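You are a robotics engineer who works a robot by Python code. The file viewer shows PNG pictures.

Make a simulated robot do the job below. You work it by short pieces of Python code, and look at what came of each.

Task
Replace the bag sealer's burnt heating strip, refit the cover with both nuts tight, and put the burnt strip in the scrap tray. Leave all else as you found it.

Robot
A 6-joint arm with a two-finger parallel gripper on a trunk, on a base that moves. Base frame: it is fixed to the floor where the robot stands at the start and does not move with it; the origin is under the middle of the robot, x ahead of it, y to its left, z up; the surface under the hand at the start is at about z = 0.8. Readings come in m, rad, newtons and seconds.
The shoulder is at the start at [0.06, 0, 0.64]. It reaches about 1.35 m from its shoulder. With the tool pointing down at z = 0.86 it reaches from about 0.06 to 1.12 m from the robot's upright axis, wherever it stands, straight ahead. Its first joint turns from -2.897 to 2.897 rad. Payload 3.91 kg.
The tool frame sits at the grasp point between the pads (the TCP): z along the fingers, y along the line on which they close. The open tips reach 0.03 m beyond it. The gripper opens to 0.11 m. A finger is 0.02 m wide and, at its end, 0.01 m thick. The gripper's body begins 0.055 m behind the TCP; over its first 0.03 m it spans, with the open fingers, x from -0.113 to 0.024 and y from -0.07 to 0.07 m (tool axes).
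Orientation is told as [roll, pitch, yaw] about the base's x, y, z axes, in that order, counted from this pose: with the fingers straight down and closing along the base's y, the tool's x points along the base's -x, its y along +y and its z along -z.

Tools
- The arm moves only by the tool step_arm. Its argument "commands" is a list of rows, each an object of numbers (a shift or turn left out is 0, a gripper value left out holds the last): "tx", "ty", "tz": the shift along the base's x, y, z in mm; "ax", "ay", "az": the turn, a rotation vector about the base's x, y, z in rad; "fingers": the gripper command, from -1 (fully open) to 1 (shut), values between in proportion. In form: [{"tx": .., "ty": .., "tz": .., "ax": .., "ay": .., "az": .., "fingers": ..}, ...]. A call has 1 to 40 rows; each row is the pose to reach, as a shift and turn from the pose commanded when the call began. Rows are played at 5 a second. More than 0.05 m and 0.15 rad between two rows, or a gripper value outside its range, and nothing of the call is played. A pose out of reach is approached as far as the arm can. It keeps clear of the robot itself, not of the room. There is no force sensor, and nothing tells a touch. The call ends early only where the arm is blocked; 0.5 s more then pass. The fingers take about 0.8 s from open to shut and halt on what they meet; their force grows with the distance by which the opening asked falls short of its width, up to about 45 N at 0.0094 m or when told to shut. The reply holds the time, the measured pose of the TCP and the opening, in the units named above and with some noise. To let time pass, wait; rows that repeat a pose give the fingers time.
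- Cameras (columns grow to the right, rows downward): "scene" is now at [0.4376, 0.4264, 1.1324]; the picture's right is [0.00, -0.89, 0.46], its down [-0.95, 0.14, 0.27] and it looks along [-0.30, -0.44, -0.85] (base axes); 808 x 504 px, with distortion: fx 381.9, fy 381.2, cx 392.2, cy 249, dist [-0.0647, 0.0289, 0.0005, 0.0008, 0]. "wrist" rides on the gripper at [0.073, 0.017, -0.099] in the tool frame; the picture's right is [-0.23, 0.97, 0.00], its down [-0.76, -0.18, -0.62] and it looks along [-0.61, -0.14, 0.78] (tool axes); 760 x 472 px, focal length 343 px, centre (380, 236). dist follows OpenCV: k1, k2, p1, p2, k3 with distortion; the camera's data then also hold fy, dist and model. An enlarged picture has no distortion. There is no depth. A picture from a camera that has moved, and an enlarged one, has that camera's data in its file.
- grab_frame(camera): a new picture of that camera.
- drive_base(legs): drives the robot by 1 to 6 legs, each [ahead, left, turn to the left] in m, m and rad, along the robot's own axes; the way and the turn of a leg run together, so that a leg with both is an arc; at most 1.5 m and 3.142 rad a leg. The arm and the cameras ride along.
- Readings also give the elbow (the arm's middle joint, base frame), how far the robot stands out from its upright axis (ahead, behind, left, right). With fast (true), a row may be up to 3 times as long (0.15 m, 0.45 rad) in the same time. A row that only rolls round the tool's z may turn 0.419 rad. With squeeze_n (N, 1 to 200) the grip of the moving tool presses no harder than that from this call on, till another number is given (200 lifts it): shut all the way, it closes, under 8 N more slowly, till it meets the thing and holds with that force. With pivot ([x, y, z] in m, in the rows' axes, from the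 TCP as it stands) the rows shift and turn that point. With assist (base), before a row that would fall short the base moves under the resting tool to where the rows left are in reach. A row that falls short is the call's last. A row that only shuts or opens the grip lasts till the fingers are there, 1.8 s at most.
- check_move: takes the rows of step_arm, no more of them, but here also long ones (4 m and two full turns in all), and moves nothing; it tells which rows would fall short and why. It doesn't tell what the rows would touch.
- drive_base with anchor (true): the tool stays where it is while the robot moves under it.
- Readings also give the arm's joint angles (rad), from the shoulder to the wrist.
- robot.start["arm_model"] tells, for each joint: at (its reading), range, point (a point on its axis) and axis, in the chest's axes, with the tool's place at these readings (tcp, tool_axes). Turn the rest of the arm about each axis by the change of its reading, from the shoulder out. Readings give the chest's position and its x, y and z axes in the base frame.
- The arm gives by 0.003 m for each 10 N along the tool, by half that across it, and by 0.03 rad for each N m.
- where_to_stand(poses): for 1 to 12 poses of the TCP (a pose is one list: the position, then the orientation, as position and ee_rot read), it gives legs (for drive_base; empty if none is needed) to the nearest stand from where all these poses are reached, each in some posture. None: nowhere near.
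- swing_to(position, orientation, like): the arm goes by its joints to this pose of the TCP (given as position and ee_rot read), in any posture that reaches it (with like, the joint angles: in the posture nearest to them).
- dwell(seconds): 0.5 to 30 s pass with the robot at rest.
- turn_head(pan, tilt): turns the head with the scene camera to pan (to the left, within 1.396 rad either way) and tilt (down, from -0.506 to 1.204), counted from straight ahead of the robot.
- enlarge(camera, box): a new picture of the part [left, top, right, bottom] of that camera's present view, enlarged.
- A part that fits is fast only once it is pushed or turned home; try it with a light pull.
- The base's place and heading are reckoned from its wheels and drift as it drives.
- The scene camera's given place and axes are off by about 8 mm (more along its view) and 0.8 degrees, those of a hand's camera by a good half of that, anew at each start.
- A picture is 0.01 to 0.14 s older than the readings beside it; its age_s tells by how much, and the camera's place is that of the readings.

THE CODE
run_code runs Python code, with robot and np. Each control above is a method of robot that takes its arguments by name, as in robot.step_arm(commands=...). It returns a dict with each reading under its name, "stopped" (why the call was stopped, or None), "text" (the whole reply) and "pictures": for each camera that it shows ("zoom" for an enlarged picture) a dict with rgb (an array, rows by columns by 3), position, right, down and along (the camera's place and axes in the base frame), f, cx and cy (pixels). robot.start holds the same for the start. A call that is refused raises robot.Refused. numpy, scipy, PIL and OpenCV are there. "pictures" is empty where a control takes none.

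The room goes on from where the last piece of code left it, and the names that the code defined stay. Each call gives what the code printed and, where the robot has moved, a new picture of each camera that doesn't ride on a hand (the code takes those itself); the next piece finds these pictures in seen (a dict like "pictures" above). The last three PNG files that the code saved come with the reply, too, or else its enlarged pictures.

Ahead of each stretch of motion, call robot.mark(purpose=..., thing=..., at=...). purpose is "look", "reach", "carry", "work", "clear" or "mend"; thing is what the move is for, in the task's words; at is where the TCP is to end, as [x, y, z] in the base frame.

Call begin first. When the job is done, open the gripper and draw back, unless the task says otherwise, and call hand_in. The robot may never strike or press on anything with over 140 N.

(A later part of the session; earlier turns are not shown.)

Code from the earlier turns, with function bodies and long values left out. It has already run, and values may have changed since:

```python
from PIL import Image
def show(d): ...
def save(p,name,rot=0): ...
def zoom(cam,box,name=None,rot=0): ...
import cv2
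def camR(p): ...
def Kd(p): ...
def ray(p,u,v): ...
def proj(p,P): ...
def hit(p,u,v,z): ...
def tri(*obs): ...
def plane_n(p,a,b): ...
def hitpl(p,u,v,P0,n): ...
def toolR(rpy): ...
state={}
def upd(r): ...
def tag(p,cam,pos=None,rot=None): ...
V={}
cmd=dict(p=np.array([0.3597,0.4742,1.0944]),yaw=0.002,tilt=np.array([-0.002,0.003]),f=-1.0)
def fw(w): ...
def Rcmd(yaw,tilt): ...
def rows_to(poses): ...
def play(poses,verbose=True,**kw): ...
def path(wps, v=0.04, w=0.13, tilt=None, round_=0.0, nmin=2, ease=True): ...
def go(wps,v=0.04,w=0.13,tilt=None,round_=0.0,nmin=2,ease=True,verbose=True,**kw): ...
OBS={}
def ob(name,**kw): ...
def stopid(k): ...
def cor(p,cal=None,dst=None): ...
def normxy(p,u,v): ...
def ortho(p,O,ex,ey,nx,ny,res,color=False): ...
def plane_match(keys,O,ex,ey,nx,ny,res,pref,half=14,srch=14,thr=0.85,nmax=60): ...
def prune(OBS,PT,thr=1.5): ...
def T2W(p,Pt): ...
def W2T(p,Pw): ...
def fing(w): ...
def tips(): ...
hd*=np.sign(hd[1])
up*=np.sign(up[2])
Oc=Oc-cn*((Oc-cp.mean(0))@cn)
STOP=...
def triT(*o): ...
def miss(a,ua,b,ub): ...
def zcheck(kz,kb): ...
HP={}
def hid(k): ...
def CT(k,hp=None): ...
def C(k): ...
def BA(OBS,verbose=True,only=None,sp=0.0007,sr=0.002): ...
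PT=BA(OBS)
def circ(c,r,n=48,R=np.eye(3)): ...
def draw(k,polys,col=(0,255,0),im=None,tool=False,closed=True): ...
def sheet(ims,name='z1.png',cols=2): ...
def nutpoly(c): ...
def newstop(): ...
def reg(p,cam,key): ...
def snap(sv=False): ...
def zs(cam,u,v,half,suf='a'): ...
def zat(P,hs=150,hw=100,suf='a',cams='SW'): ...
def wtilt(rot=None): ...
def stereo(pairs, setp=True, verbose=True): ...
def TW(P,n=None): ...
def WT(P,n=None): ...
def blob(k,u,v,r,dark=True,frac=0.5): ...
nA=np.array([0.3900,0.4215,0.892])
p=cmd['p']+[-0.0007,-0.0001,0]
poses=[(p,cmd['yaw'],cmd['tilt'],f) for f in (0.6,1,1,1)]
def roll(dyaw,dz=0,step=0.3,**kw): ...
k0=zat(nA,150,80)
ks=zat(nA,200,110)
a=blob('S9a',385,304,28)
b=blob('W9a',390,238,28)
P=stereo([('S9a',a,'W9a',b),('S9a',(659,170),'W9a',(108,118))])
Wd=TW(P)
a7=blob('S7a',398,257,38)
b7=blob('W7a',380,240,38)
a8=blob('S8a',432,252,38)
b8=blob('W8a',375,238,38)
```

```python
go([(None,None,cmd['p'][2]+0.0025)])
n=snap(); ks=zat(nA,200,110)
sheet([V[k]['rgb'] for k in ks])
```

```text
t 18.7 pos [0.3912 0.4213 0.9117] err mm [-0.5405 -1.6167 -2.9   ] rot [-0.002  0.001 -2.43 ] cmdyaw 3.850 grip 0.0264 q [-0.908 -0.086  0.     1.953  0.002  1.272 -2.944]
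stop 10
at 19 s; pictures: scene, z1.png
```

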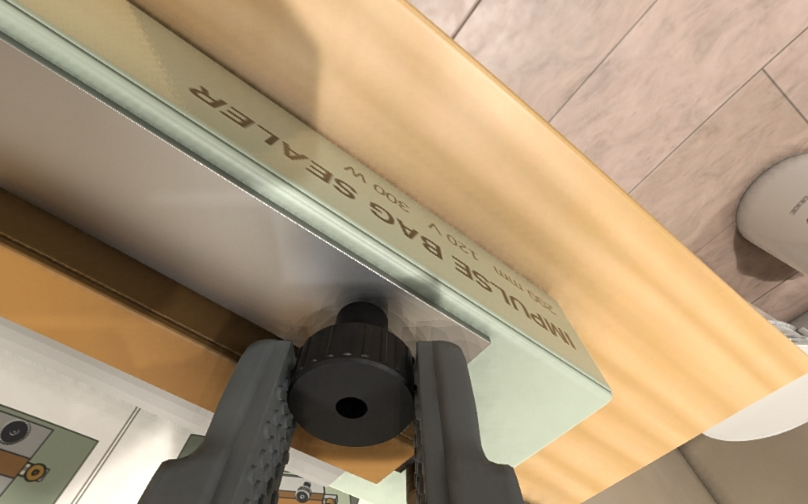

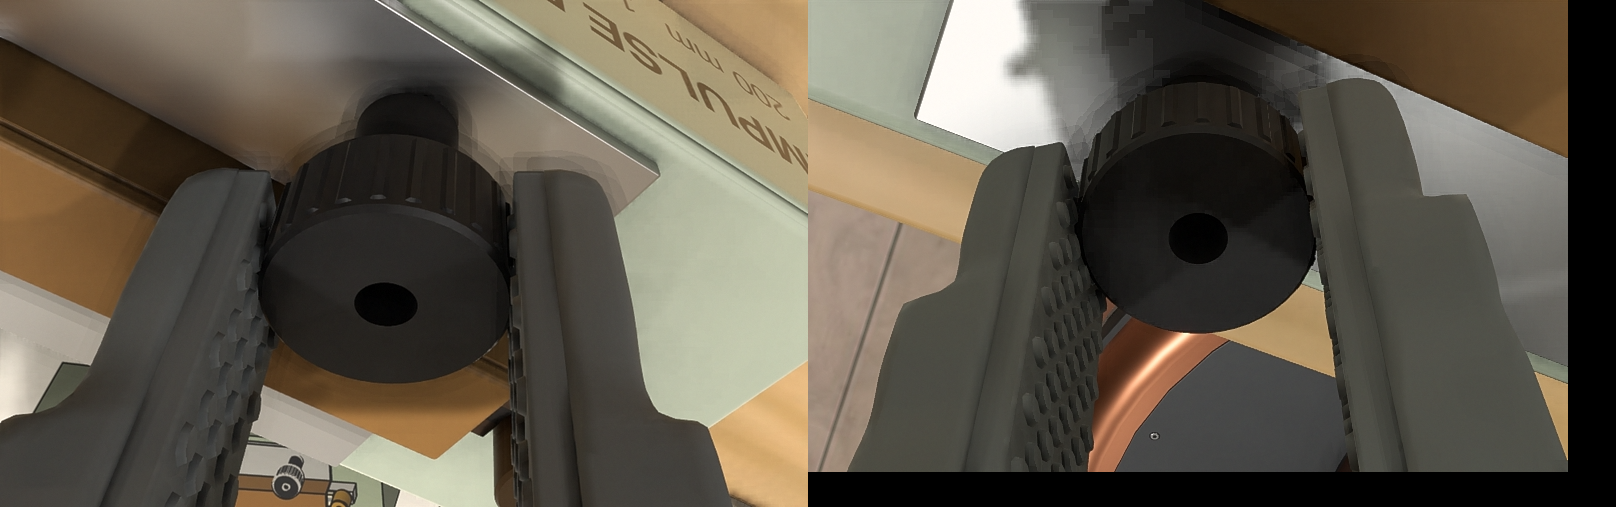

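```python
def seq(steps,verbose=True,**kw):
    # steps: ('hold',n,dp,f) or ('roll',dyaw,step,dz,f) ; one call
    R_0=Rcmd(cmd['yaw'],cmd['tilt']); ax=R_0.apply([0,0,1]); rows=[]; dp=np.zeros(3); dy=0.; f=cmd['f']
    def row(dp,dy,f): rows.append(dict(tx=float(dp[0]*1e3),ty=float(dp[1]*1e3),tz=float(dp[2]*1e3),ax=float(ax[0]*dy),ay=float(ax[1]*dy),az=float(ax[2]*dy),fingers=float(f)))
    for s_ in steps:
        if s_[0]=='hold':
            _,n,d,ff=s_; f=f if ff is None else ff; d=np.array(d,float)
            for i in range(n): row(dp+d*(i+1)/n,dy,f)
            dp=dp+d
        else:
            _,a,step,dz,ff=s_; f=f if ff is None else ff
            n=int(np.ceil(abs(a)/step))+1; w=np.ones(n)
            if n>2: w[0]=w[-1]=0.5
            for t in np.cumsum(w)/w.sum(): row(dp+[0,0,dz*t],dy+a*t,f)
            dp=dp+[0,0,dz]; dy+=a
    r=robot.step_arm(commands=rows,**kw); upd(r); cmd.update(p=cmd['p']+dp,yaw=cmd['yaw']+dy,f=f)
    if r['stopped']: print('STOPPED',r['stopped'],r['text'])
    if verbose: print('t',r['t'],'pos',state['pos'],'err',((state['pos']-cmd['p'])*1000).round(1),'yaw %.3f lag %.3f'%(cmd['yaw'],(cmd['yaw']-state['rot'][2]+np.pi)%(2*np.pi)-np.pi),'tilt',wtilt().round(4),'grip',state['grip'],'q7',state['q'][-1])
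    return r
Z3=np.zeros(3)
r=seq([('hold',1,[0,0,-0.0035],None),('hold',2,Z3,fw(0.038)),('roll',-5.85,0.41,0,None)])
n=snap(); ks=zat(nA,200,110)
sheet([V[k]['rgb'] for k in ks])
```

```text
t 23.3 pos [0.3896 0.4211 0.9117] err [-2.1 -1.8  0.6] yaw -2.000 lag 0.002 tilt [ 0.0031 -0.0003] grip 0.0384 q7 2.911
stop 11
at 23 s; pictures: scene, z1.png
```

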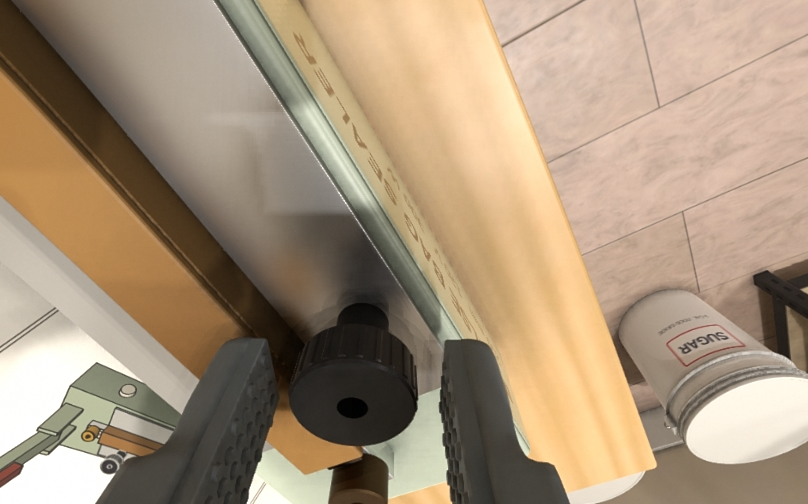

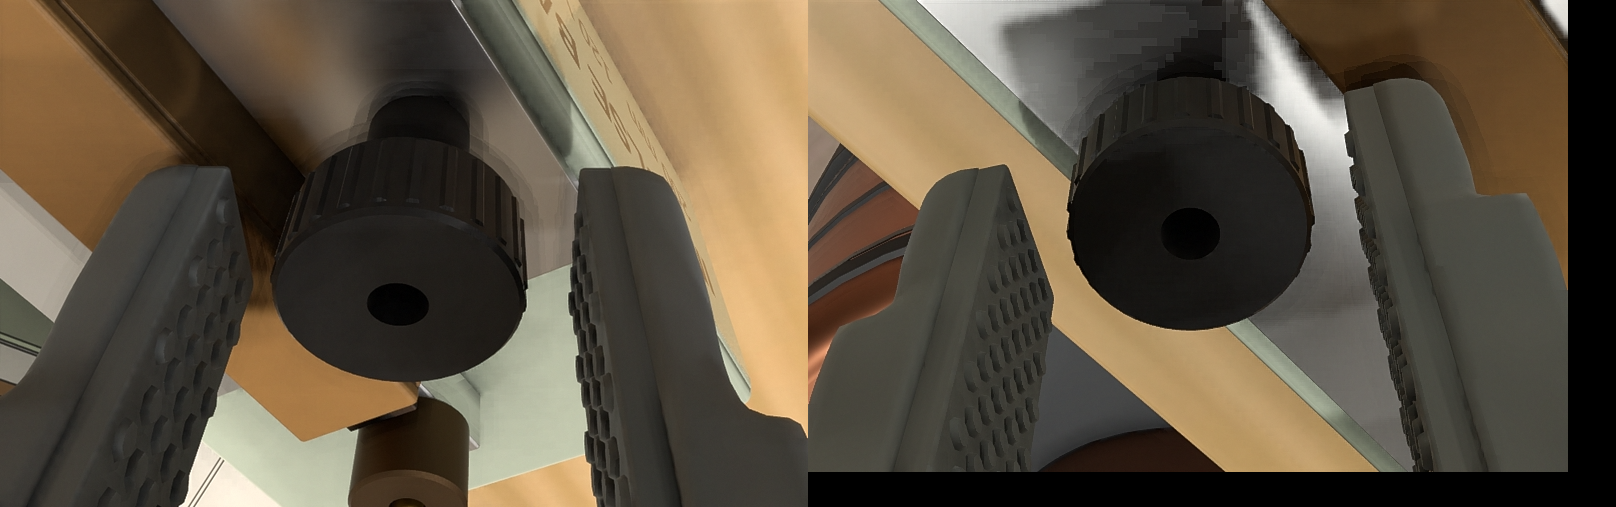

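```python
r=seq([('hold',3,Z3,1.0),('hold',1,[0,0,0.003],None),('roll',1.95,0.33,0,None)])
tot=5.85+1.95
for i in range(2):
    if state['pos'][2]-cmd['p'][2]>-0.0004: break
    r=seq([('roll',1.95,0.33,0.0003,None)]); tot+=1.95
print('total',tot)
n=snap(); ks=zat(nA,200,110)
sheet([V[k]['rgb'] for k in ks])
```

```text
t 26.3 pos [0.3902 0.4212 0.9133] err [-1.5 -1.7 -0.8] yaw -0.050 lag 0.001 tilt [ 0.0047 -0.0062] grip 0.0262 q7 0.96
t 28.3 pos [0.39   0.422  0.9134] err [-1.7 -0.9 -1. ] yaw 1.900 lag 0.000 tilt [0.0082 0.0039] grip 0.0262 q7 -0.997
t 30.2 pos [0.389  0.4204 0.9139] err [-2.7 -2.5 -0.8] yaw 3.850 lag 0.005 tilt [0.0002 0.0028] grip 0.0262 q7 -2.937
total 11.7
stop 12
at 30 s; pictures: scene, z1.png
```

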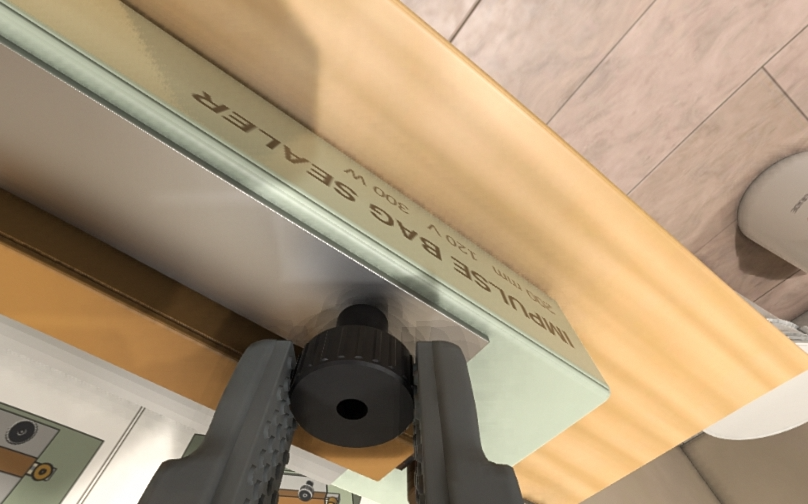

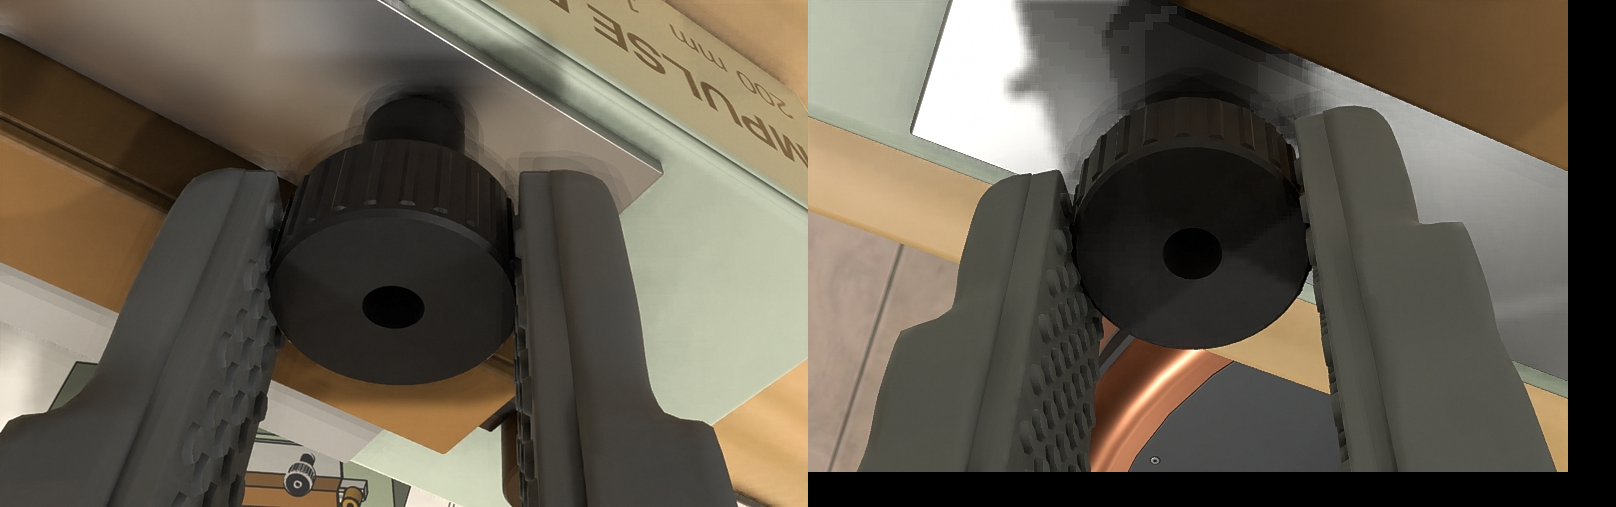

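```python
a=blob('S12a',393,307,28); b=blob('W12a',384,253,28)
P=stereo([('S12a',a,'W12a',b),('S12a',(662,168),'W12a',(104,132))]); Wd=TW(P); print('nut above cover',(Wd[0]-Wd[1])*1000,'before',(PT['nA']-PT['cNL'])*1000)
```

```text
pan 7.0 miss [ 0.06 -0.03] 
 tool mm [[1.07, 0.15, 18.9], [9.44, -36.66, 50.44]] 
 world [[0.3899, 0.421, 0.895], [0.3723, 0.4545, 0.8635]]
nut above cover [ 17.5186 -33.4932  31.4786] before [ 17.4801 -33.5512  29.0481]
at 30 s; pictures: none, as the robot has not moved
```

```python
r=seq([('hold',1,[0,0,-0.0025],None),('hold',2,Z3,fw(0.038)),('roll',-5.85,0.41,0,None),('hold',3,Z3,1.0),('hold',1,[0,0,0.003],None),('roll',1.95,0.33,0.0003,None)])
tot+=1.95
for i in range(2):
    if state['pos'][2]-cmd['p'][2]>-0.0002: break
    r=seq([('roll',1.95,0.33,0.0004,None)]); tot+=1.95
print('total',tot)
n=snap(); ks=zat(nA,200,110)
sheet([V[k]['rgb'] for k in ks])
```

```text
t 37.5 pos [0.3899 0.4205 0.9145] err [-1.8 -2.4 -1. ] yaw -0.050 lag -0.001 tilt [ 0.0048 -0.0032] grip 0.026 q7 0.958
t 39.5 pos [0.3896 0.4207 0.9149] err [-2.1 -2.2 -1. ] yaw 1.900 lag -0.001 tilt [0.0104 0.0036] grip 0.026 q7 -0.997
t 41.6 pos [0.3898 0.4206 0.9151] err [-1.9 -2.3 -1.2] yaw 3.850 lag -0.002 tilt [0.0038 0.0033] grip 0.026 q7 -2.948
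total 17.549999999999997
stop 13
at 42 s; pictures: scene, z1.png
```

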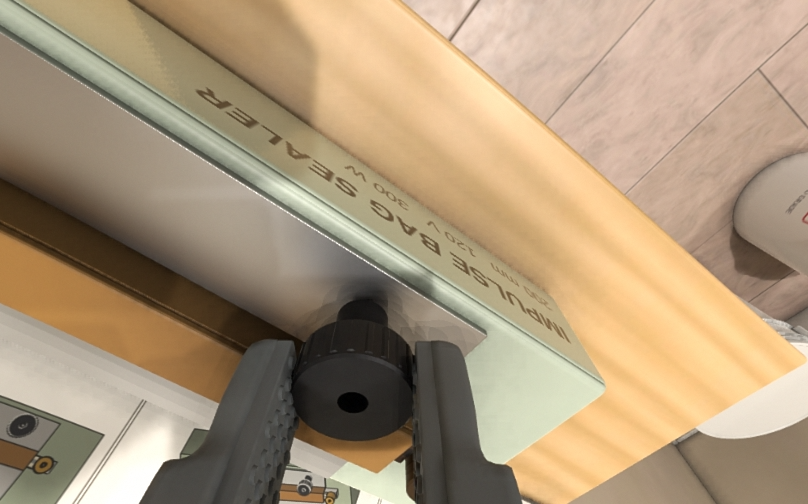

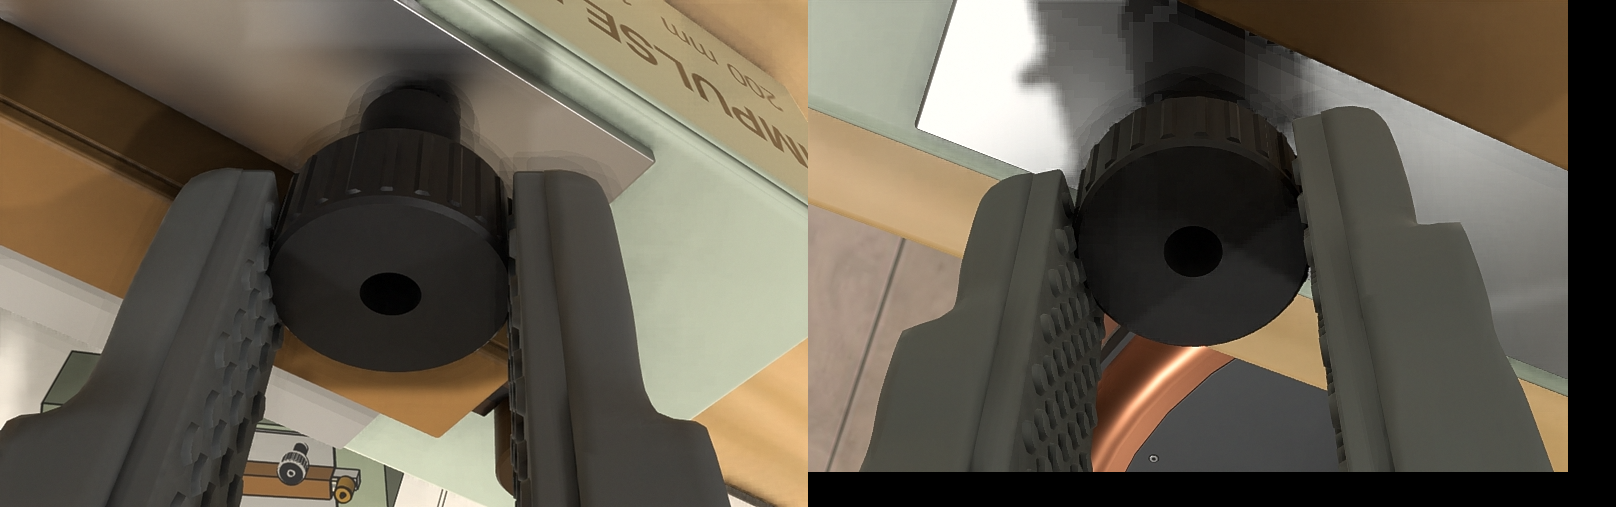

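```python
a=blob('S13a',390,294,28); b=blob('W13a',385,251,28)
P=stereo([('S13a',a,'W13a',b),('S13a',(655,160),'W13a',(108,127))]); Wd=TW(P); print('nut above cover',(Wd[0]-Wd[1])*1000,'before',(PT['nA']-PT['cNL'])*1000)
def gam(k,g=0.5): return (255*(V[k]['rgb']/255.)**g).astype(np.uint8)
ks=zat(np.array([0.39,0.4215,0.868]),68,64,'b')
sheet([gam(k) for k in ks])
```

```text
pan 6.7 miss [ 0.12 -0.08] 
 tool mm [[0.55, 0.15, 20.2], [9.32, -36.48, 52.13]] 
 world [[0.3902, 0.4209, 0.8949], [0.3729, 0.4545, 0.8632]]
nut above cover [ 17.3429 -33.6129  31.7394] before [ 17.4801 -33.5512  29.0481]
at 42 s; pictures: z1.png
```

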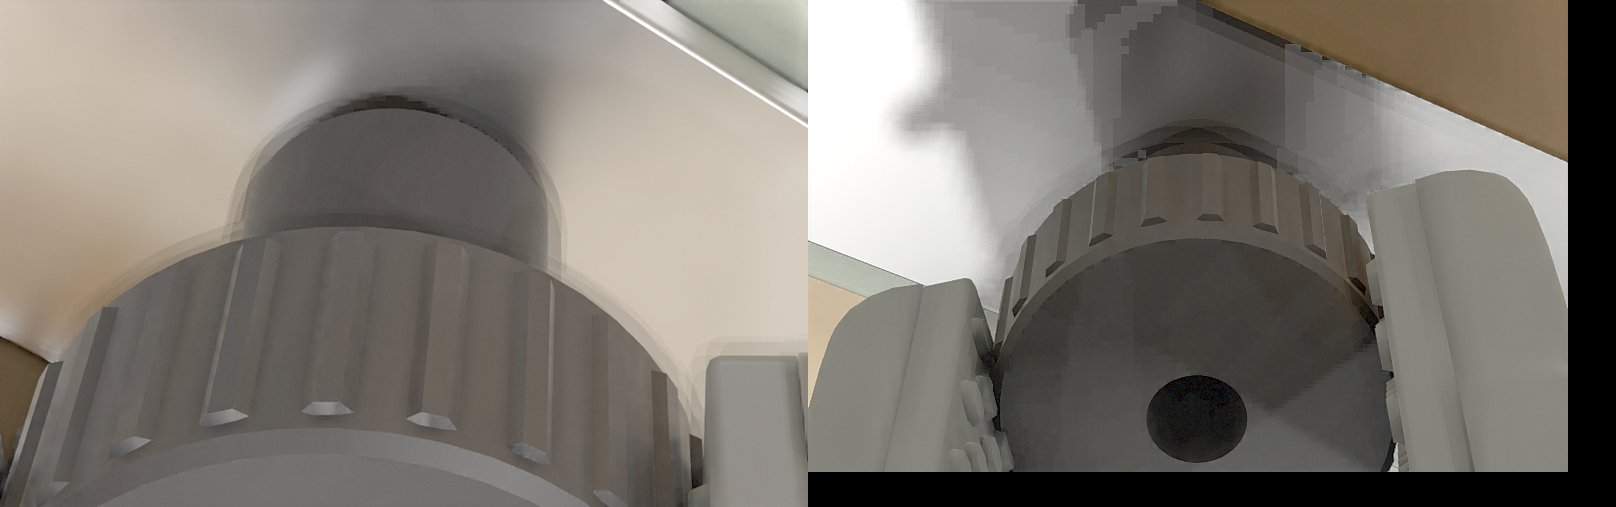

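```python
go([(None,None,cmd['p'][2]+0.003)])
n=snap(); ks=zat(nA,200,110)
sheet([V[k]['rgb'] for k in ks])
```

```text
t 42.2 pos [0.3899 0.4206 0.9151] err mm [-1.8405 -2.3167 -4.2   ] rot [-0.005 -0.002 -2.431] cmdyaw 3.850 grip 0.026 q [-0.906 -0.087  0.     1.948  0.005  1.279 -2.948]
stop 14
at 42 s; pictures: scene, z1.png
```

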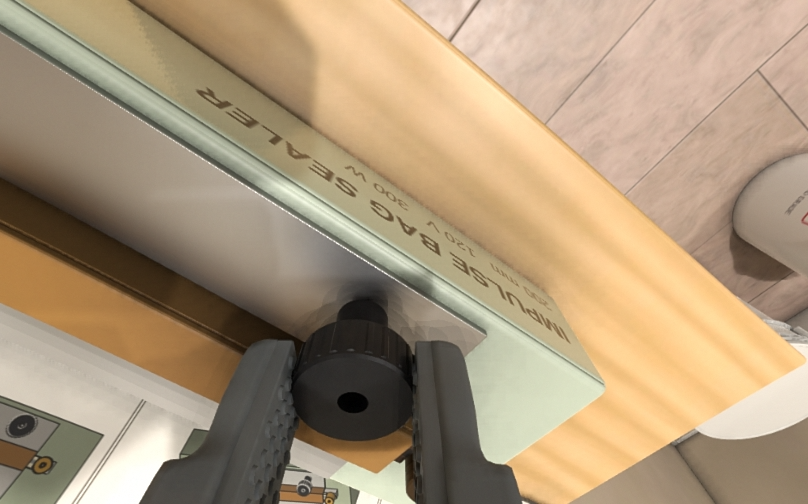

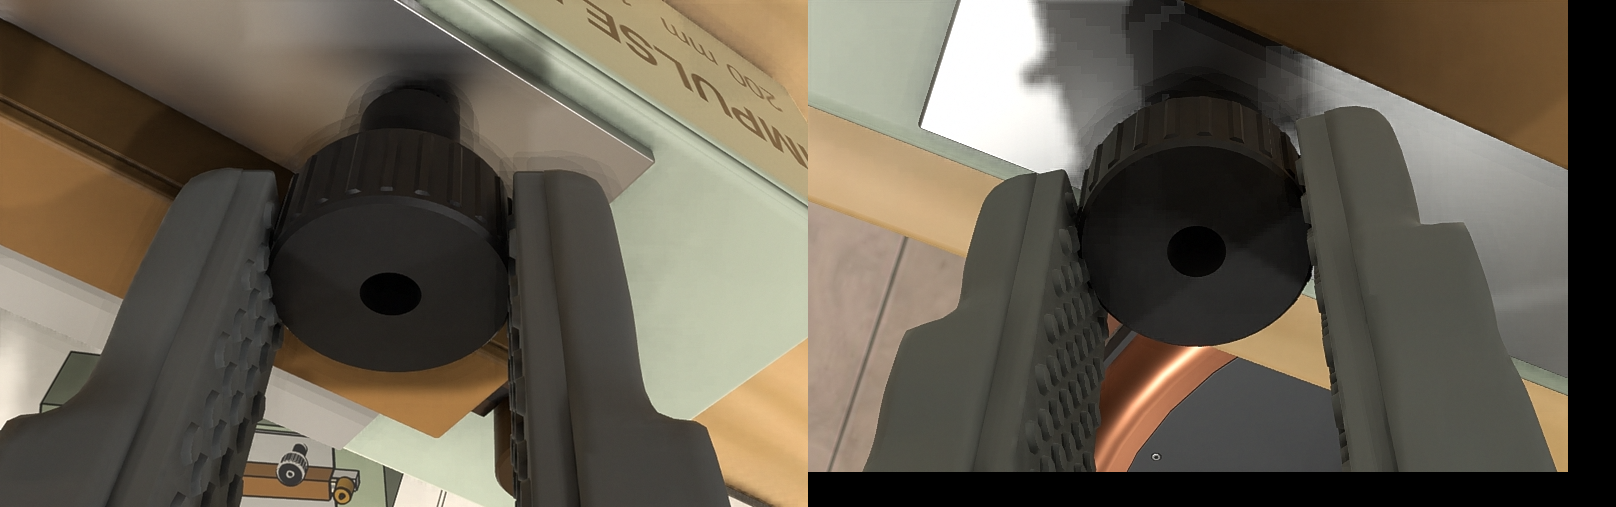

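```python
r=robot.dwell(seconds=0.5); upd(r); print(state, (state['pos']-cmd['p'])*1000)
for n in range(6,15): print(n,STOP[n]['p'],STOP[n]['cp'],STOP[n]['r'],STOP[n]['q'])
n=snap(); ks=zat(nA,200,110)
a=blob('S11a',398,304,28); b=blob('W11a',383,233,28); stereo([('S11a',a,'W11a',b)])
sheet([V[k]['rgb'] for k in ks])
```

```text
{'pos': array([0.3899, 0.4206, 0.9151]), 'rot': array([-0.005, -0.002, -2.433]), 'grip': 0.026, 'q': array([-0.906, -0.087,  0.   ,  1.948,  0.005,  1.279, -2.946]), 't': 42.7, 'head': [0.0, 0.497]} [-1.8405 -2.3167 -4.2   ]
6 [0.3907 0.4216 0.9104] [0.3924 0.423  0.9096] [ 0.001  0.002 -1.998] [-0.908 -0.084  0.     1.953 -0.002  1.267  2.908]
7 [0.39   0.4222 0.9111] [0.3917 0.4229 0.9096] [ 0.     0.002 -1.998] [-0.909 -0.084  0.     1.953 -0.002  1.269  2.909]
8 [0.3893 0.4209 0.9104] [0.3917 0.4229 0.9101] [ 0.001 -0.003 -0.001] [-0.909 -0.087  0.     1.955 -0.003  1.265  0.911]
9 [0.3912 0.4213 0.9117] [0.3917 0.4229 0.9121] [-0.002  0.001 -2.432] [-0.906 -0.086  0.     1.953  0.002  1.271 -2.944]
10 [0.3912 0.4213 0.9117] [0.3917 0.4229 0.9146] [-0.002  0.001 -2.43 ] [-0.908 -0.086  0.     1.953  0.002  1.272 -2.944]
11 [0.3896 0.4211 0.9117] [0.3917 0.4229 0.9111] [-0.001  0.003 -2.002] [-0.908 -0.087  0.     1.955  0.     1.271  2.911]
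12 [0.389  0.4204 0.9139] [0.3917 0.4229 0.9147] [-0.002 -0.002 -2.438] [-0.908 -0.086  0.     1.951  0.002  1.276 -2.937]
13 [0.3898 0.4206 0.9151] [0.3917 0.4229 0.9163] [-0.005  0.    -2.431] [-0.906 -0.087  0.     1.948  0.003  1.278 -2.948]
14 [0.3899 0.4206 0.9151] [0.3917 0.4229 0.9193] [-0.005 -0.002 -2.431] [-0.906 -0.087  0.     1.948  0.005  1.279 -2.948]
stop 15
pan 6.0 miss [0.02] 
 tool mm [[1.24, 0.32, 19.42]] 
 world [[0.3904, 0.4222, 0.8923]]
at 43 s; pictures: scene, z1.png
```

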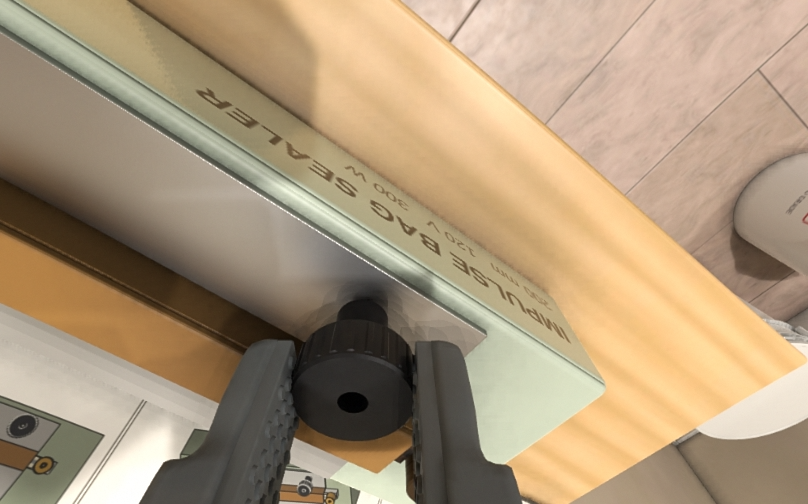

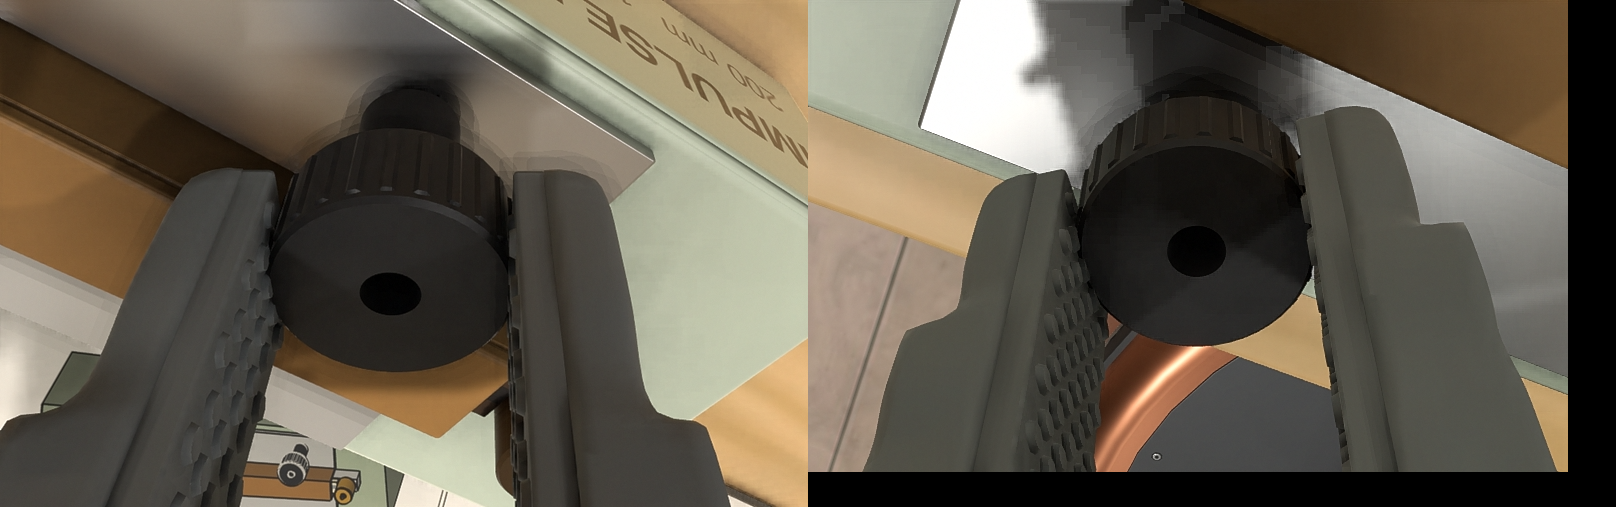

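```python
r=seq([('roll',-0.5,0.2,0,None)])
n=snap(); ks=zat(nA,200,110)
sheet([V[k]['rgb'] for k in ks])
```

```text
t 44.1 pos [0.3896 0.4207 0.9151] err [-2.1 -2.2 -4.2] yaw 3.350 lag 0.005 tilt [ 0.0022 -0.0006] grip 0.0257 q7 -2.436
stop 16
at 44 s; pictures: scene, z1.png
```

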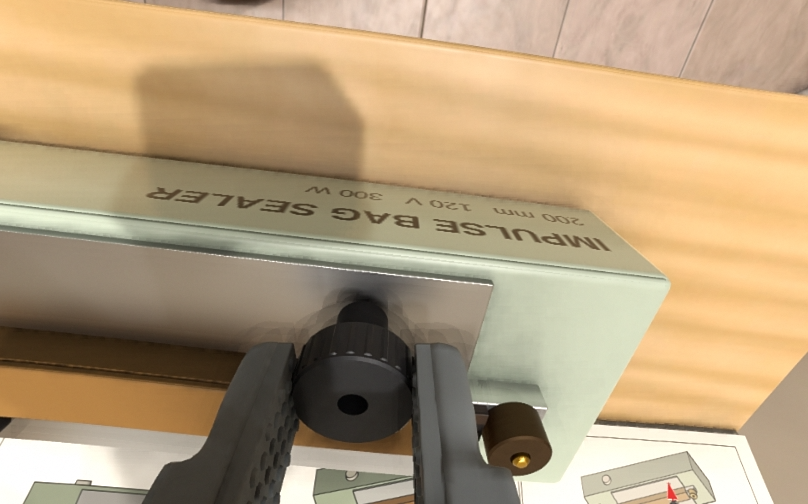

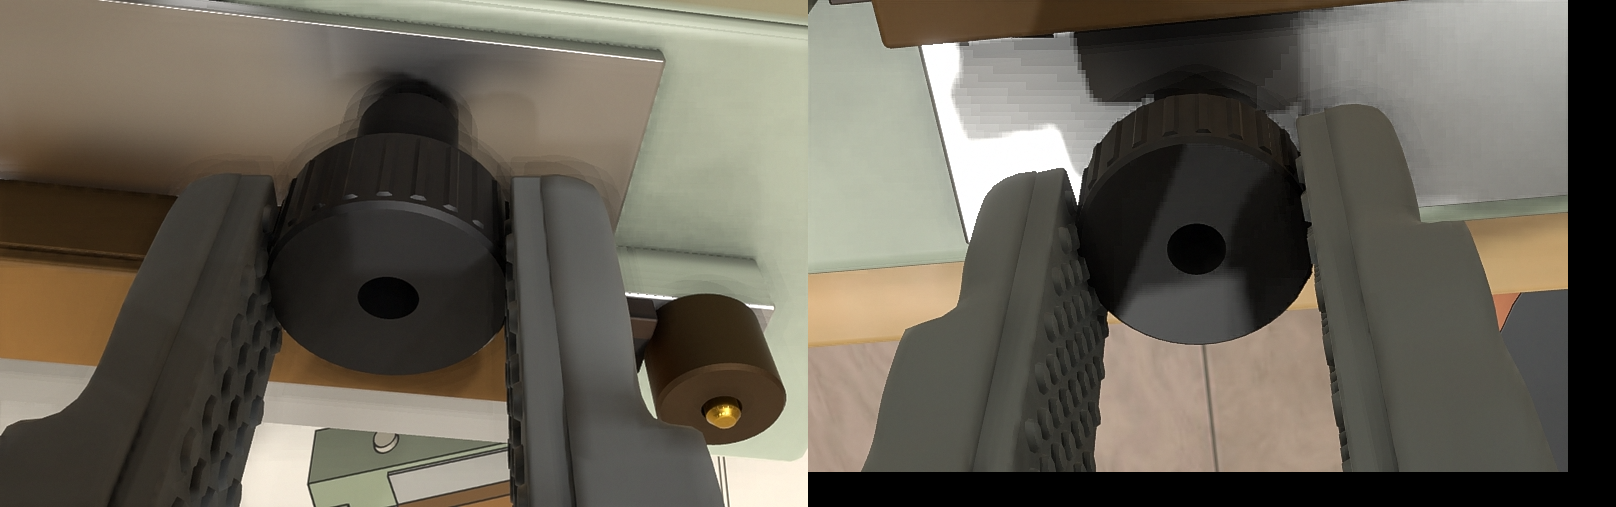

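```python
# sealer frame
sd_=PT['pL']-PT['pR']; sd_[2]=0; sd_/=np.linalg.norm(sd_); sn=np.array([sd_[1],-sd_[0],0]); sc=(PT['pL']+PT['pR'])/2; print('dir',sd_,'yaw',np.arctan2(-sd_[0],sd_[1]),'centre',sc)
def SF(P): P=np.array(P)-sc; return np.array([P@sn,P@sd_,P[...,2]+sc[2]]).T
for n in PT:
    if n[0]!='_': print(n,(SF(PT[n])*1000).round(1))
stereo([('S16a',blob('S16a',388,298,28),'W16a',blob('W16a',388,249,28))])
HP['6']=HP['6']; 
O=sc-sn*0.0505+sd_*0.16; O[2]=0.866
mt,ims=plane_match(['S9','S12','S13','S16','S11','S6'],O,-sd_,[0,0,-1],800,300,0.00025,'t',half=16,srch=14,thr=0.8,nmax=25)
print(len(mt)); Image.fromarray(np.vstack([np.hstack([ims[k][0] for k in ks]) for ks in (['S9','S12'],['S13','S16'],['S11','S6'])])).save('z1.png')
sheet([V[k]['rgb'] for k in ('W6','W11','W9','W13')],'z2.png')
```

```text
dir [-0.0721  0.9974  0.    ] yaw 0.07214646047713649 centre [0.4253 0.3592 0.8853]
nA [-31.   64.6 892.2]
nB [ 31.  -65.2 893.2]
pL [ -0.  114.8 884.8]
pR [  -0.  -114.8  885.9]
cNL [-46.   99.4 863.1]
cFL [ 45.7  99.6 862.3]
cNR [-45.8 -99.5 864.6]
rNL [-10.6  99.4 877.8]
rFL [ 10.4  99.2 878.3]
rNR [-10.7 -99.2 879.6]
rFR [ 10.8 -99.9 878.7]
pan 6.8 miss [0.02] 
 tool mm [[0.77, 0.17, 19.87]] 
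 world [[0.3904, 0.4207, 0.8952]]
43
at 44 s; pictures: z1.png, z2.png
```

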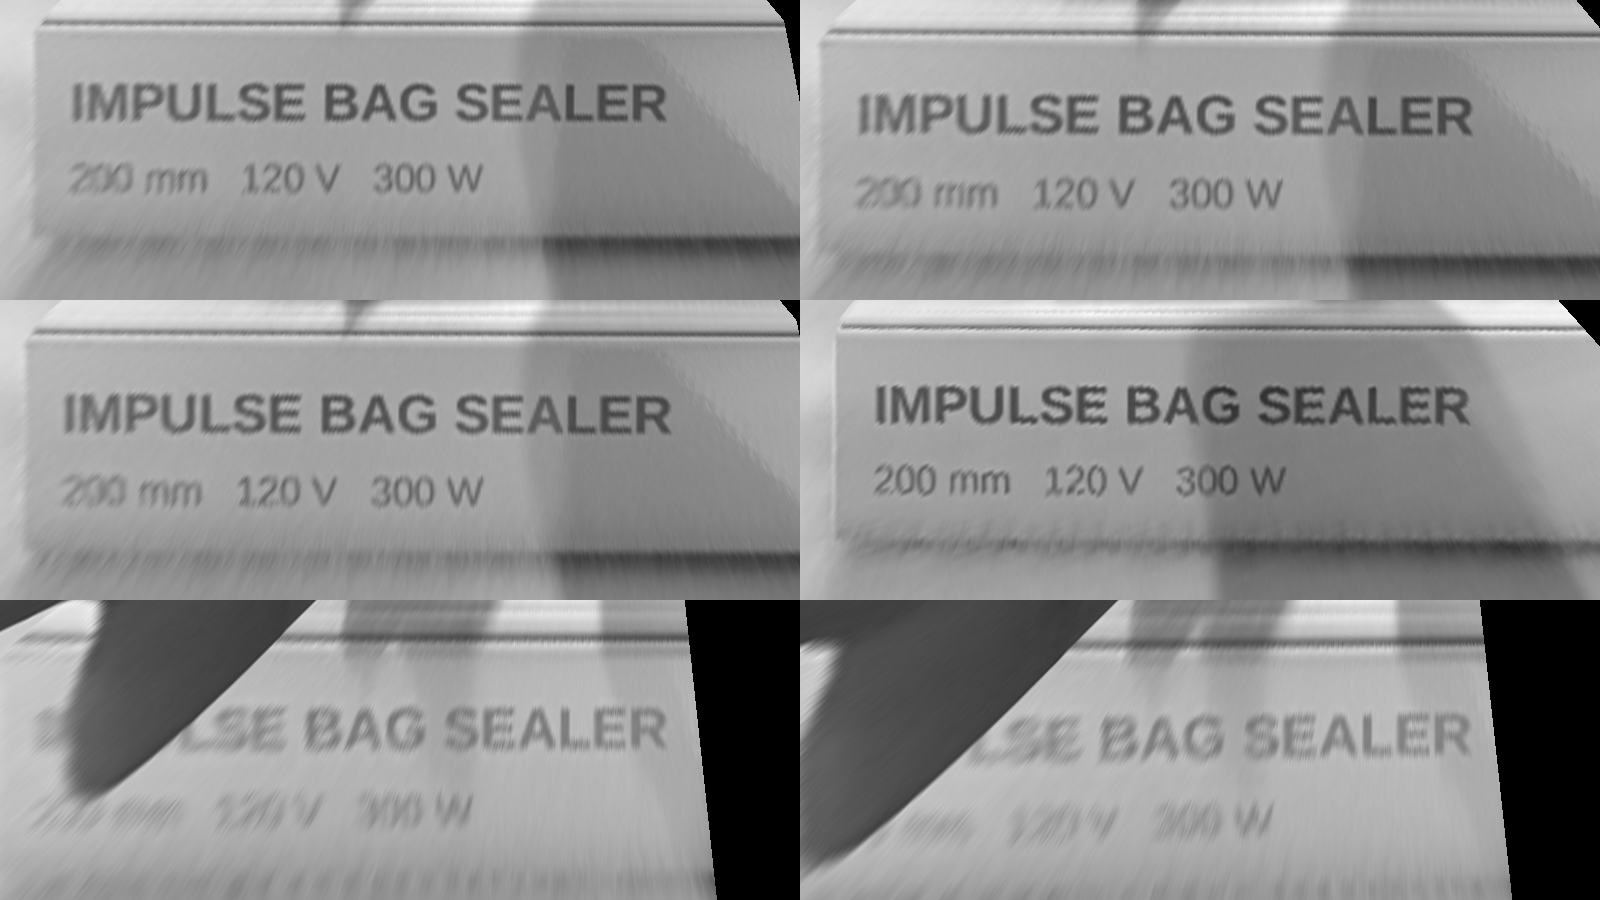

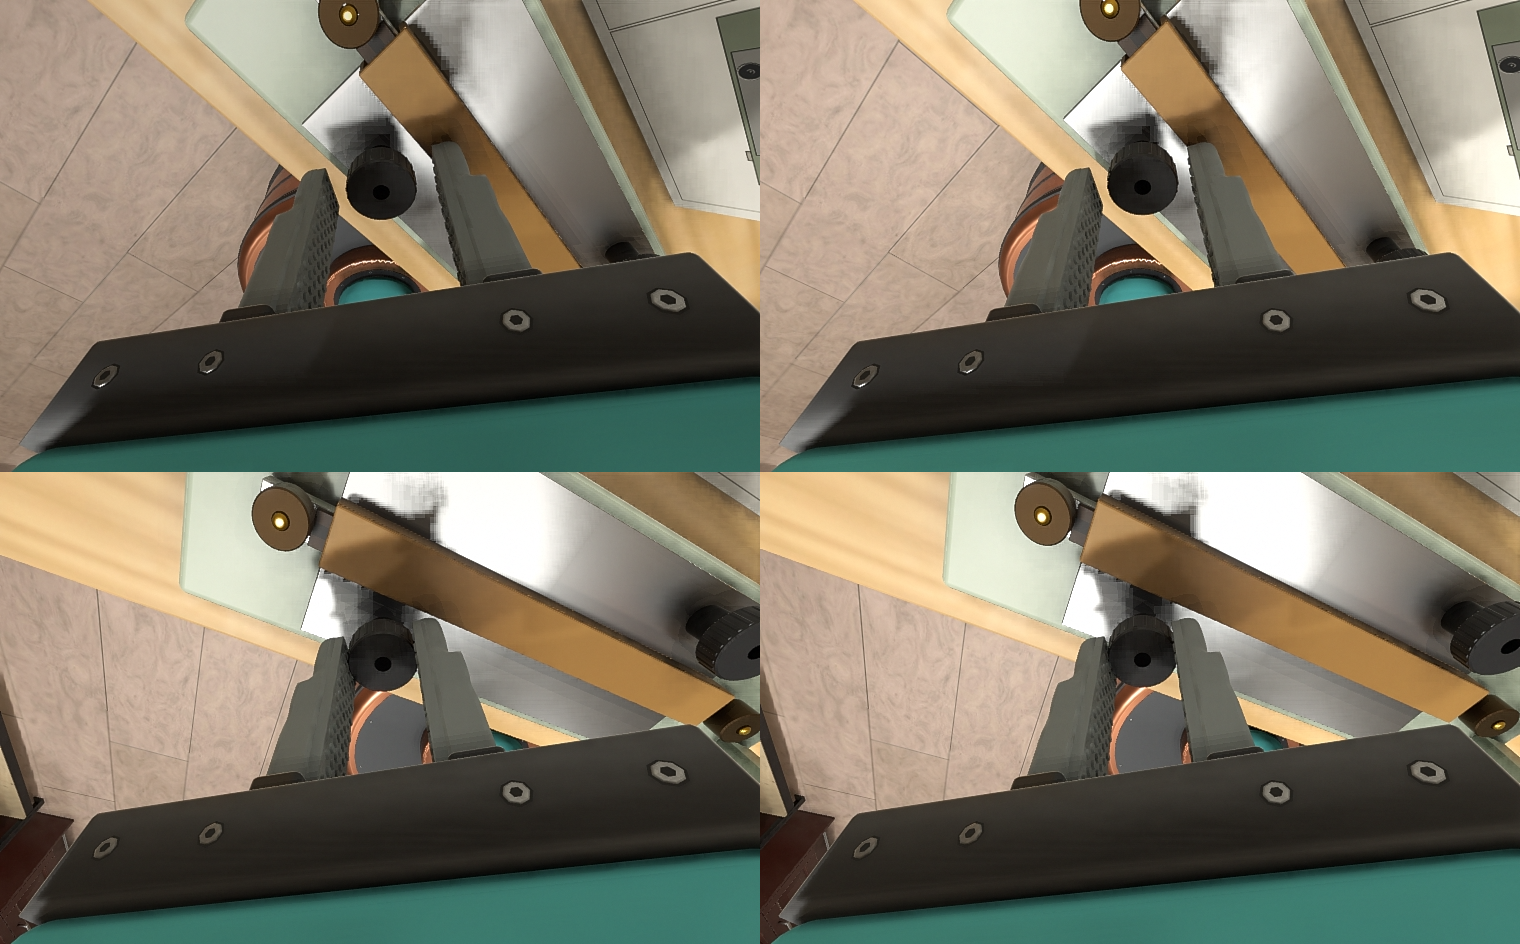

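```python
def refine(k,uv,k2,uv2,half=9,s=5):
    A=cv2.cvtColor(V[k]['rgb'],cv2.COLOR_RGB2GRAY).astype(np.float32); B=cv2.cvtColor(V[k2]['rgb'],cv2.COLOR_RGB2GRAY).astype(np.float32)
    A=cv2.GaussianBlur(A,(0,0),0.7);B=cv2.GaussianBlur(B,(0,0),0.7)
    T=cv2.getRectSubPix(A,(2*half+1,)*2,tuple(map(float,uv))); I=cv2.getRectSubPix(B,(2*(half+s)+1,)*2,tuple(map(float,uv2)))
    R=cv2.matchTemplate(I,T,cv2.TM_CCOEFF_NORMED); j,i=np.unravel_index(R.argmax(),R.shape)
    if min(i,j)==0 or max(i,j)==2*s or R[j,i]<0.85: return None
    dx=(R[j,i+1]-R[j,i-1])/2/(2*R[j,i]-R[j,i+1]-R[j,i-1]); dy=(R[j+1,i]-R[j-1,i])/2/(2*R[j,i]-R[j+1,i]-R[j-1,i])
    return (uv2[0]+i-s+dx,uv2[1]+j-s+dy)
O2={n:dict(o) for n,o in OBS.items()}
O2.update({n:{k:v for k,v in o.items() if k not in ('S6','S11')} for n,o in mt.items()})
def track(name,k,uv,others,P=None):
    O2.setdefault(name,{})[k]=uv; P=PT[name] if P is None else P
    for k2 in others:
        g=np.array(uv)+proj(C(k2),P)-proj(C(k),P); u=refine(k,uv,k2,g,half=7,s=6)
        if u: O2[name][k2]=u
track('pL','W9',blob('W9',280,50,4,False),['W12','W13']); track('pL','W6',blob('W6',348,16,4,False),['W11'])
track('pR','W9',blob('W9',744,259,3,False),['W12','W13']); track('nB','W9',(754,178),['W12','W13']); del O2['nB']['W9']
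O2['nB'].pop('W12',None);O2['nB'].pop('W13',None)
track('cNL','W6',(302,124),['W11'])
for n,(a,b) in {9:((659,170),(108,118)),12:((662,168),(104,132)),13:((655,160),(108,127))}.items():
    O2['cNL']['S%da'%n]=a; O2['cNL']['W%da'%n]=b
O2['cNL']['S16a']=(662,61); O2['pL']['S16a']=(723,415); O2['rFL']['S6a']=(296,446); O2['rFL']['S11a']=(302,441)
mf2,_=plane_match(['S3','S4','S5','W5','W6','W11','W9','W12','W13','W16','S6','S11','S9','S12','S13','S16'],np.array([0.45,1.3,0.]),[0,-1,0],[-1,0,0],340,300,0.003,'g',srch=6,thr=0.75)
mc2,_=plane_match(['S1','W0','W6','W11','S6','S11','S9','S12','S13','S16'],Oc,-hd,-up,660,440,0.0007,'d',srch=8)
O2.update(mf2); O2.update(mc2); print(len(mf2),len(mc2))
for n,(a,b) in {6:((396,301),(383,234)),9:((385,304),(390,238)),11:((398,304),(383,233)),12:((393,307),(384,253)),13:((390,294),(385,251)),16:((388,298),(388,249))}.items():
    O2['nut%d'%n]={'S%da'%n:blob('S%da'%n,*a,28),'W%da'%n:blob('W%da'%n,*b,28)}
P2=BA(O2,False); print(prune(O2,P2,1.0)); P2=BA(O2,False); print(prune(O2,P2,1.0)); P2=BA(O2)
```

```text
69 51
45
1
w [-2.5 -1.5 -1.4 -0.5  2.5  3.4] +- [1.5 1.4 1.7 0.2 0.6 0.8]
s3 [ 11.  -15.8   1.3   9.3  -4.3  -9.8] +- [1.4 1.8 1.9 0.3 0.5 0.8]
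rms 0.46359411641897313 finger [ 9.5211  1.1051 29.5182] 2.6715839108985007 {'0': [-1.2, 0.1], '1': [0.2, 0.0], '11': [0.9, 0.6], '12': [2.0, 0.0], '13': [1.7, -0.5], '16': [2.0, -0.1], '2': [0.5, -0.0], '3': [-3.5, -0.6], '4': [-5.2, 1.2], '5': [0.7, 0.1], '6': [1.0, 0.2], '9': [2.0, -0.5]}
stop 0 true-read [-0.2 -1.8 -1.9 -0.2  0.1 -0.1] true-cmd [-0.2  0.1 -0.1] [-2.2  1.2 -1.9]
stop 4 true-read [-2.5  2.9  2.9  0.5 -1.  -0. ] true-cmd [-0.9 -1.   1.5] [-5.1 -1.4 -0.1]
stop 5 true-read [ 2.1  0.6  0.4  1.   0.  -0.2] true-cmd [-2.2 -2.   0.7] [-6.4  3.6 -0.6]
stop 6 true-read [ 0.9 -0.6 -1.   0.1 -0.4  0.3] true-cmd [-1.6 -1.8  1.1] [ 2.3 -2.4  1. ]
stop 9 true-read [-0.8  0.8 -0.7 -0.7  0.2 -0. ] true-cmd [-1.3 -1.4 -0.4] [1.4 1.4 0.5]
stop 11 true-read [-0.7 -1.7  0.2 -0.6 -0.7  0.2] true-cmd [-2.8 -2.5  0.8] [ 2.4 -2.  -1.8]
stop 12 true-read [ 0.1 -0.8  1.   0.4  0.3 -0.6] true-cmd [-2.3 -2.2 -1.4] [ 0.3  2.1 -3.8]
stop 13 true-read [0.2 0.1 0.6 0.1 0.4 0.4] true-cmd [-1.8 -1.9 -0.8] [4.  3.3 2.8]
stop 16 true-read [ 0.3  0.8 -0.9 -0.4  0.8  0. ] true-cmd [-2.6 -1.4 -4.2] [ 2.4  0.2 -5.7]
nA [0.3903 0.4211 0.8916] +- [0.3 0.3 0.9] {}
nB [0.4615 0.2957 0.8927] +- [0.6 0.7 1.1] {}
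pL [0.4176 0.4736 0.8843] +- [0.4 0.4 0.9] {}
pR [0.4341 0.2433 0.8845] +- [0.6 0.9 1.1] {'W4b': 2.4}
cNL [0.3729 0.4547 0.8627] +- [0.3 0.3 1. ] {'W4a': 2.7, 'S13a': 2.9, 'S16a': 3.9}
cFL [0.4645 0.4616 0.8616] +- [0.5 0.4 1.2] {'S0b': 2.0}
cNR [0.3872 0.2559 0.8639] +- [0.5 1.  1.3] {}
rNL [0.4081 0.4575 0.8772] +- [0.4 0.4 1. ] {}
rFL [0.4291 0.4587 0.8778] +- [0.4 0.4 1. ] {'S4a': 2.1}
rNR [0.4223 0.2586 0.879 ] +- [0.6 0.9 1.2] {}
rFR [0.4439 0.2595 0.8782] +- [0.6 0.9 1.2] {}
nut6 [0.3903 0.421  0.892 ] +- [0.4 0.3 0.9] {}
nut9 [0.3904 0.4211 0.8932] +- [0.3 0.3 0.9] {}
nut11 [0.39   0.4213 0.8924] +- [0.4 0.4 0.9] {}
nut12 [0.3904 0.4211 0.8942] +- [0.3 0.3 0.9] {}
nut13 [0.3904 0.4211 0.895 ] +- [0.3 0.3 0.9] {}
nut16 [0.3899 0.4214 0.8951] +- [0.4 0.3 0.9] {}
at 44 s; pictures: none, as the robot has not moved
```

```python
tot=17.05
r=seq([('hold',1,[0,0,0.9128-cmd['p'][2]],None),('hold',2,Z3,fw(0.038)),('roll',-5.35,0.41,0,None),('hold',4,Z3,1.0),('hold',1,[0,0,0.0045],None),('roll',1.95,0.36,0.0003,None)])
tot+=1.95
for i in range(2):
    if state['pos'][2]-cmd['p'][2]>-0.0015: break
    r=seq([('roll',1.95,0.36,0.0003,None)]); tot+=1.95
print('total',tot)
n=snap(); ks=zat(nA,200,110)
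sheet([V[k]['rgb'] for k in ks])
```

```text
t 51.4 pos [0.3898 0.4213 0.9139] err [-1.9 -1.6 -3.7] yaw -0.050 lag 0.003 tilt [ 0.0047 -0.0063] grip 0.0257 q7 0.965
t 53.3 pos [0.3896 0.4216 0.9142] err [-2.1 -1.3 -3.7] yaw 1.900 lag 0.002 tilt [0.0066 0.0054] grip 0.0259 q7 -0.995
t 55.2 pos [0.3896 0.4218 0.9148] err [-2.1 -1.1 -3.4] yaw 3.850 lag 0.005 tilt [0.0011 0.0049] grip 0.0259 q7 -2.941
total 22.9
stop 17
at 55 s; pictures: scene, z1.png
```

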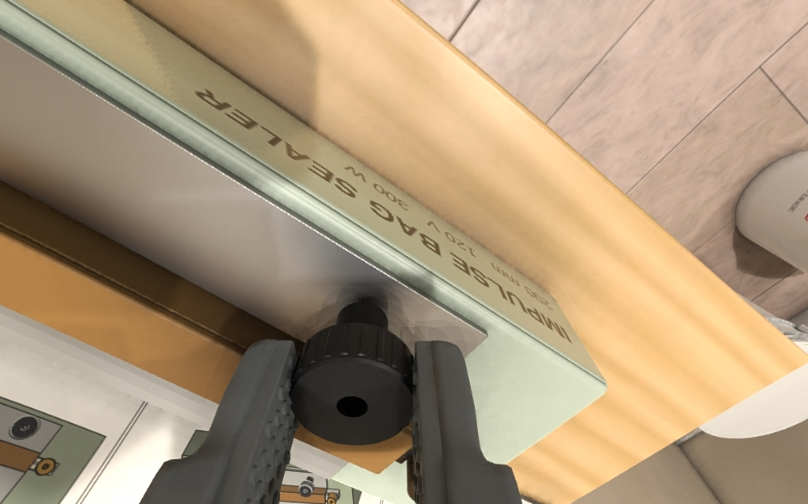

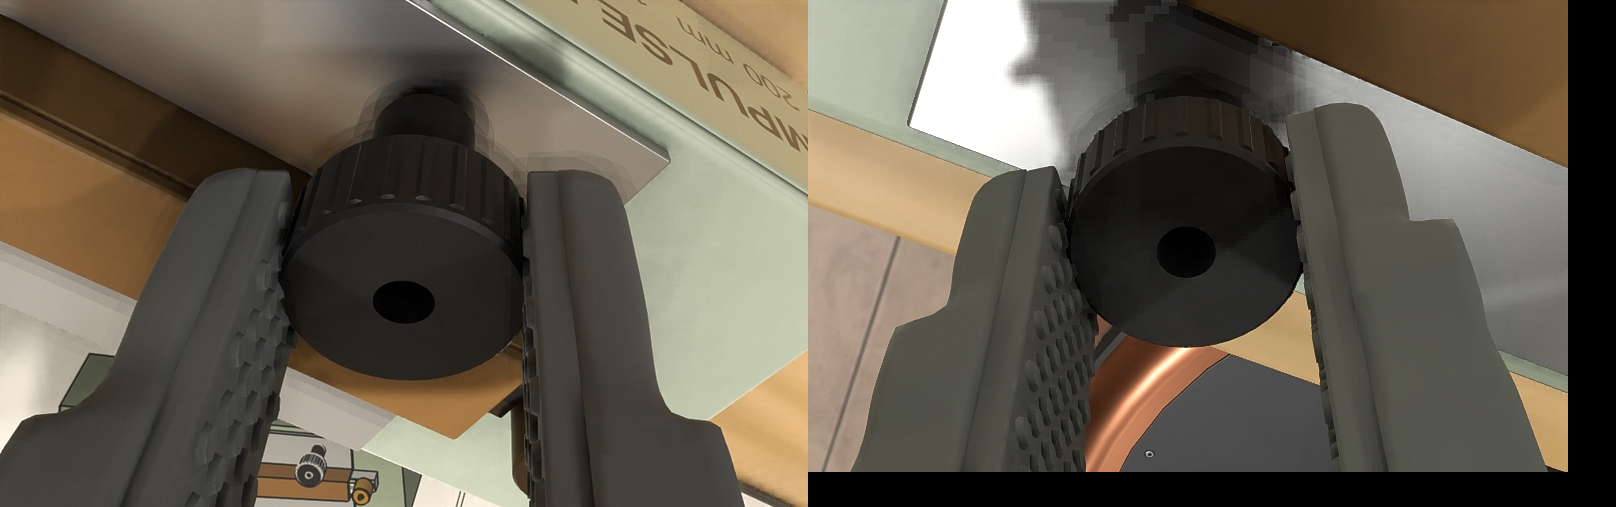

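```python
a=blob('S17a',403,302,28); b=blob('W17a',378,252,28)
P=stereo([('S17a',a,'W17a',b),('S17a',(670,161),'W17a',(100,124))]); Wd=TW(P); print('nut above cover',(Wd[0]-Wd[1])*1000)
def strokeA(z0):
    global tot
    seq([('hold',1,[0,0,z0-cmd['p'][2]],None),('hold',2,Z3,fw(0.038)),('roll',-2.0-cmd['yaw'],0.41,0,None),('hold',4,Z3,1.0),('hold',1,[0,0,0.004],None),('roll',1.95,0.38,0.0003,None)])
    tot+=1.95
    for i in range(2):
        if state['pos'][2]-cmd['p'][2]>-0.0013: return True
        seq([('roll',1.95,0.38,0.0003,None)]); tot+=1.95
    return state['pos'][2]-cmd['p'][2]>-0.0013
print(strokeA(0.9135),tot)
n=snap(); ks=zat(nA,200,110)
sheet([V[k]['rgb'] for k in ks])
```

```text
pan 2.2 miss [ 0.02 -0.01] 
 tool mm [[0.56, 0.31, 19.36], [9.36, -36.49, 52.31]] 
 world [[0.3901, 0.4219, 0.8954], [0.3729, 0.4557, 0.8626]]
nut above cover [ 17.2491 -33.7929  32.8245]
t 62.7 pos [0.3913 0.4214 0.9156] err [-0.4 -1.5 -2.2] yaw -0.050 lag 0.000 tilt [ 0.0038 -0.0032] grip 0.0261 q7 0.958
t 64.6 pos [0.3896 0.4214 0.9187] err [-2.1 -1.5  0.6] yaw 1.900 lag 0.003 tilt [ 0.0089 -0.0012] grip 0.0261 q7 -0.993
True 26.799999999999997
stop 18
at 65 s; pictures: scene, z1.png
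```

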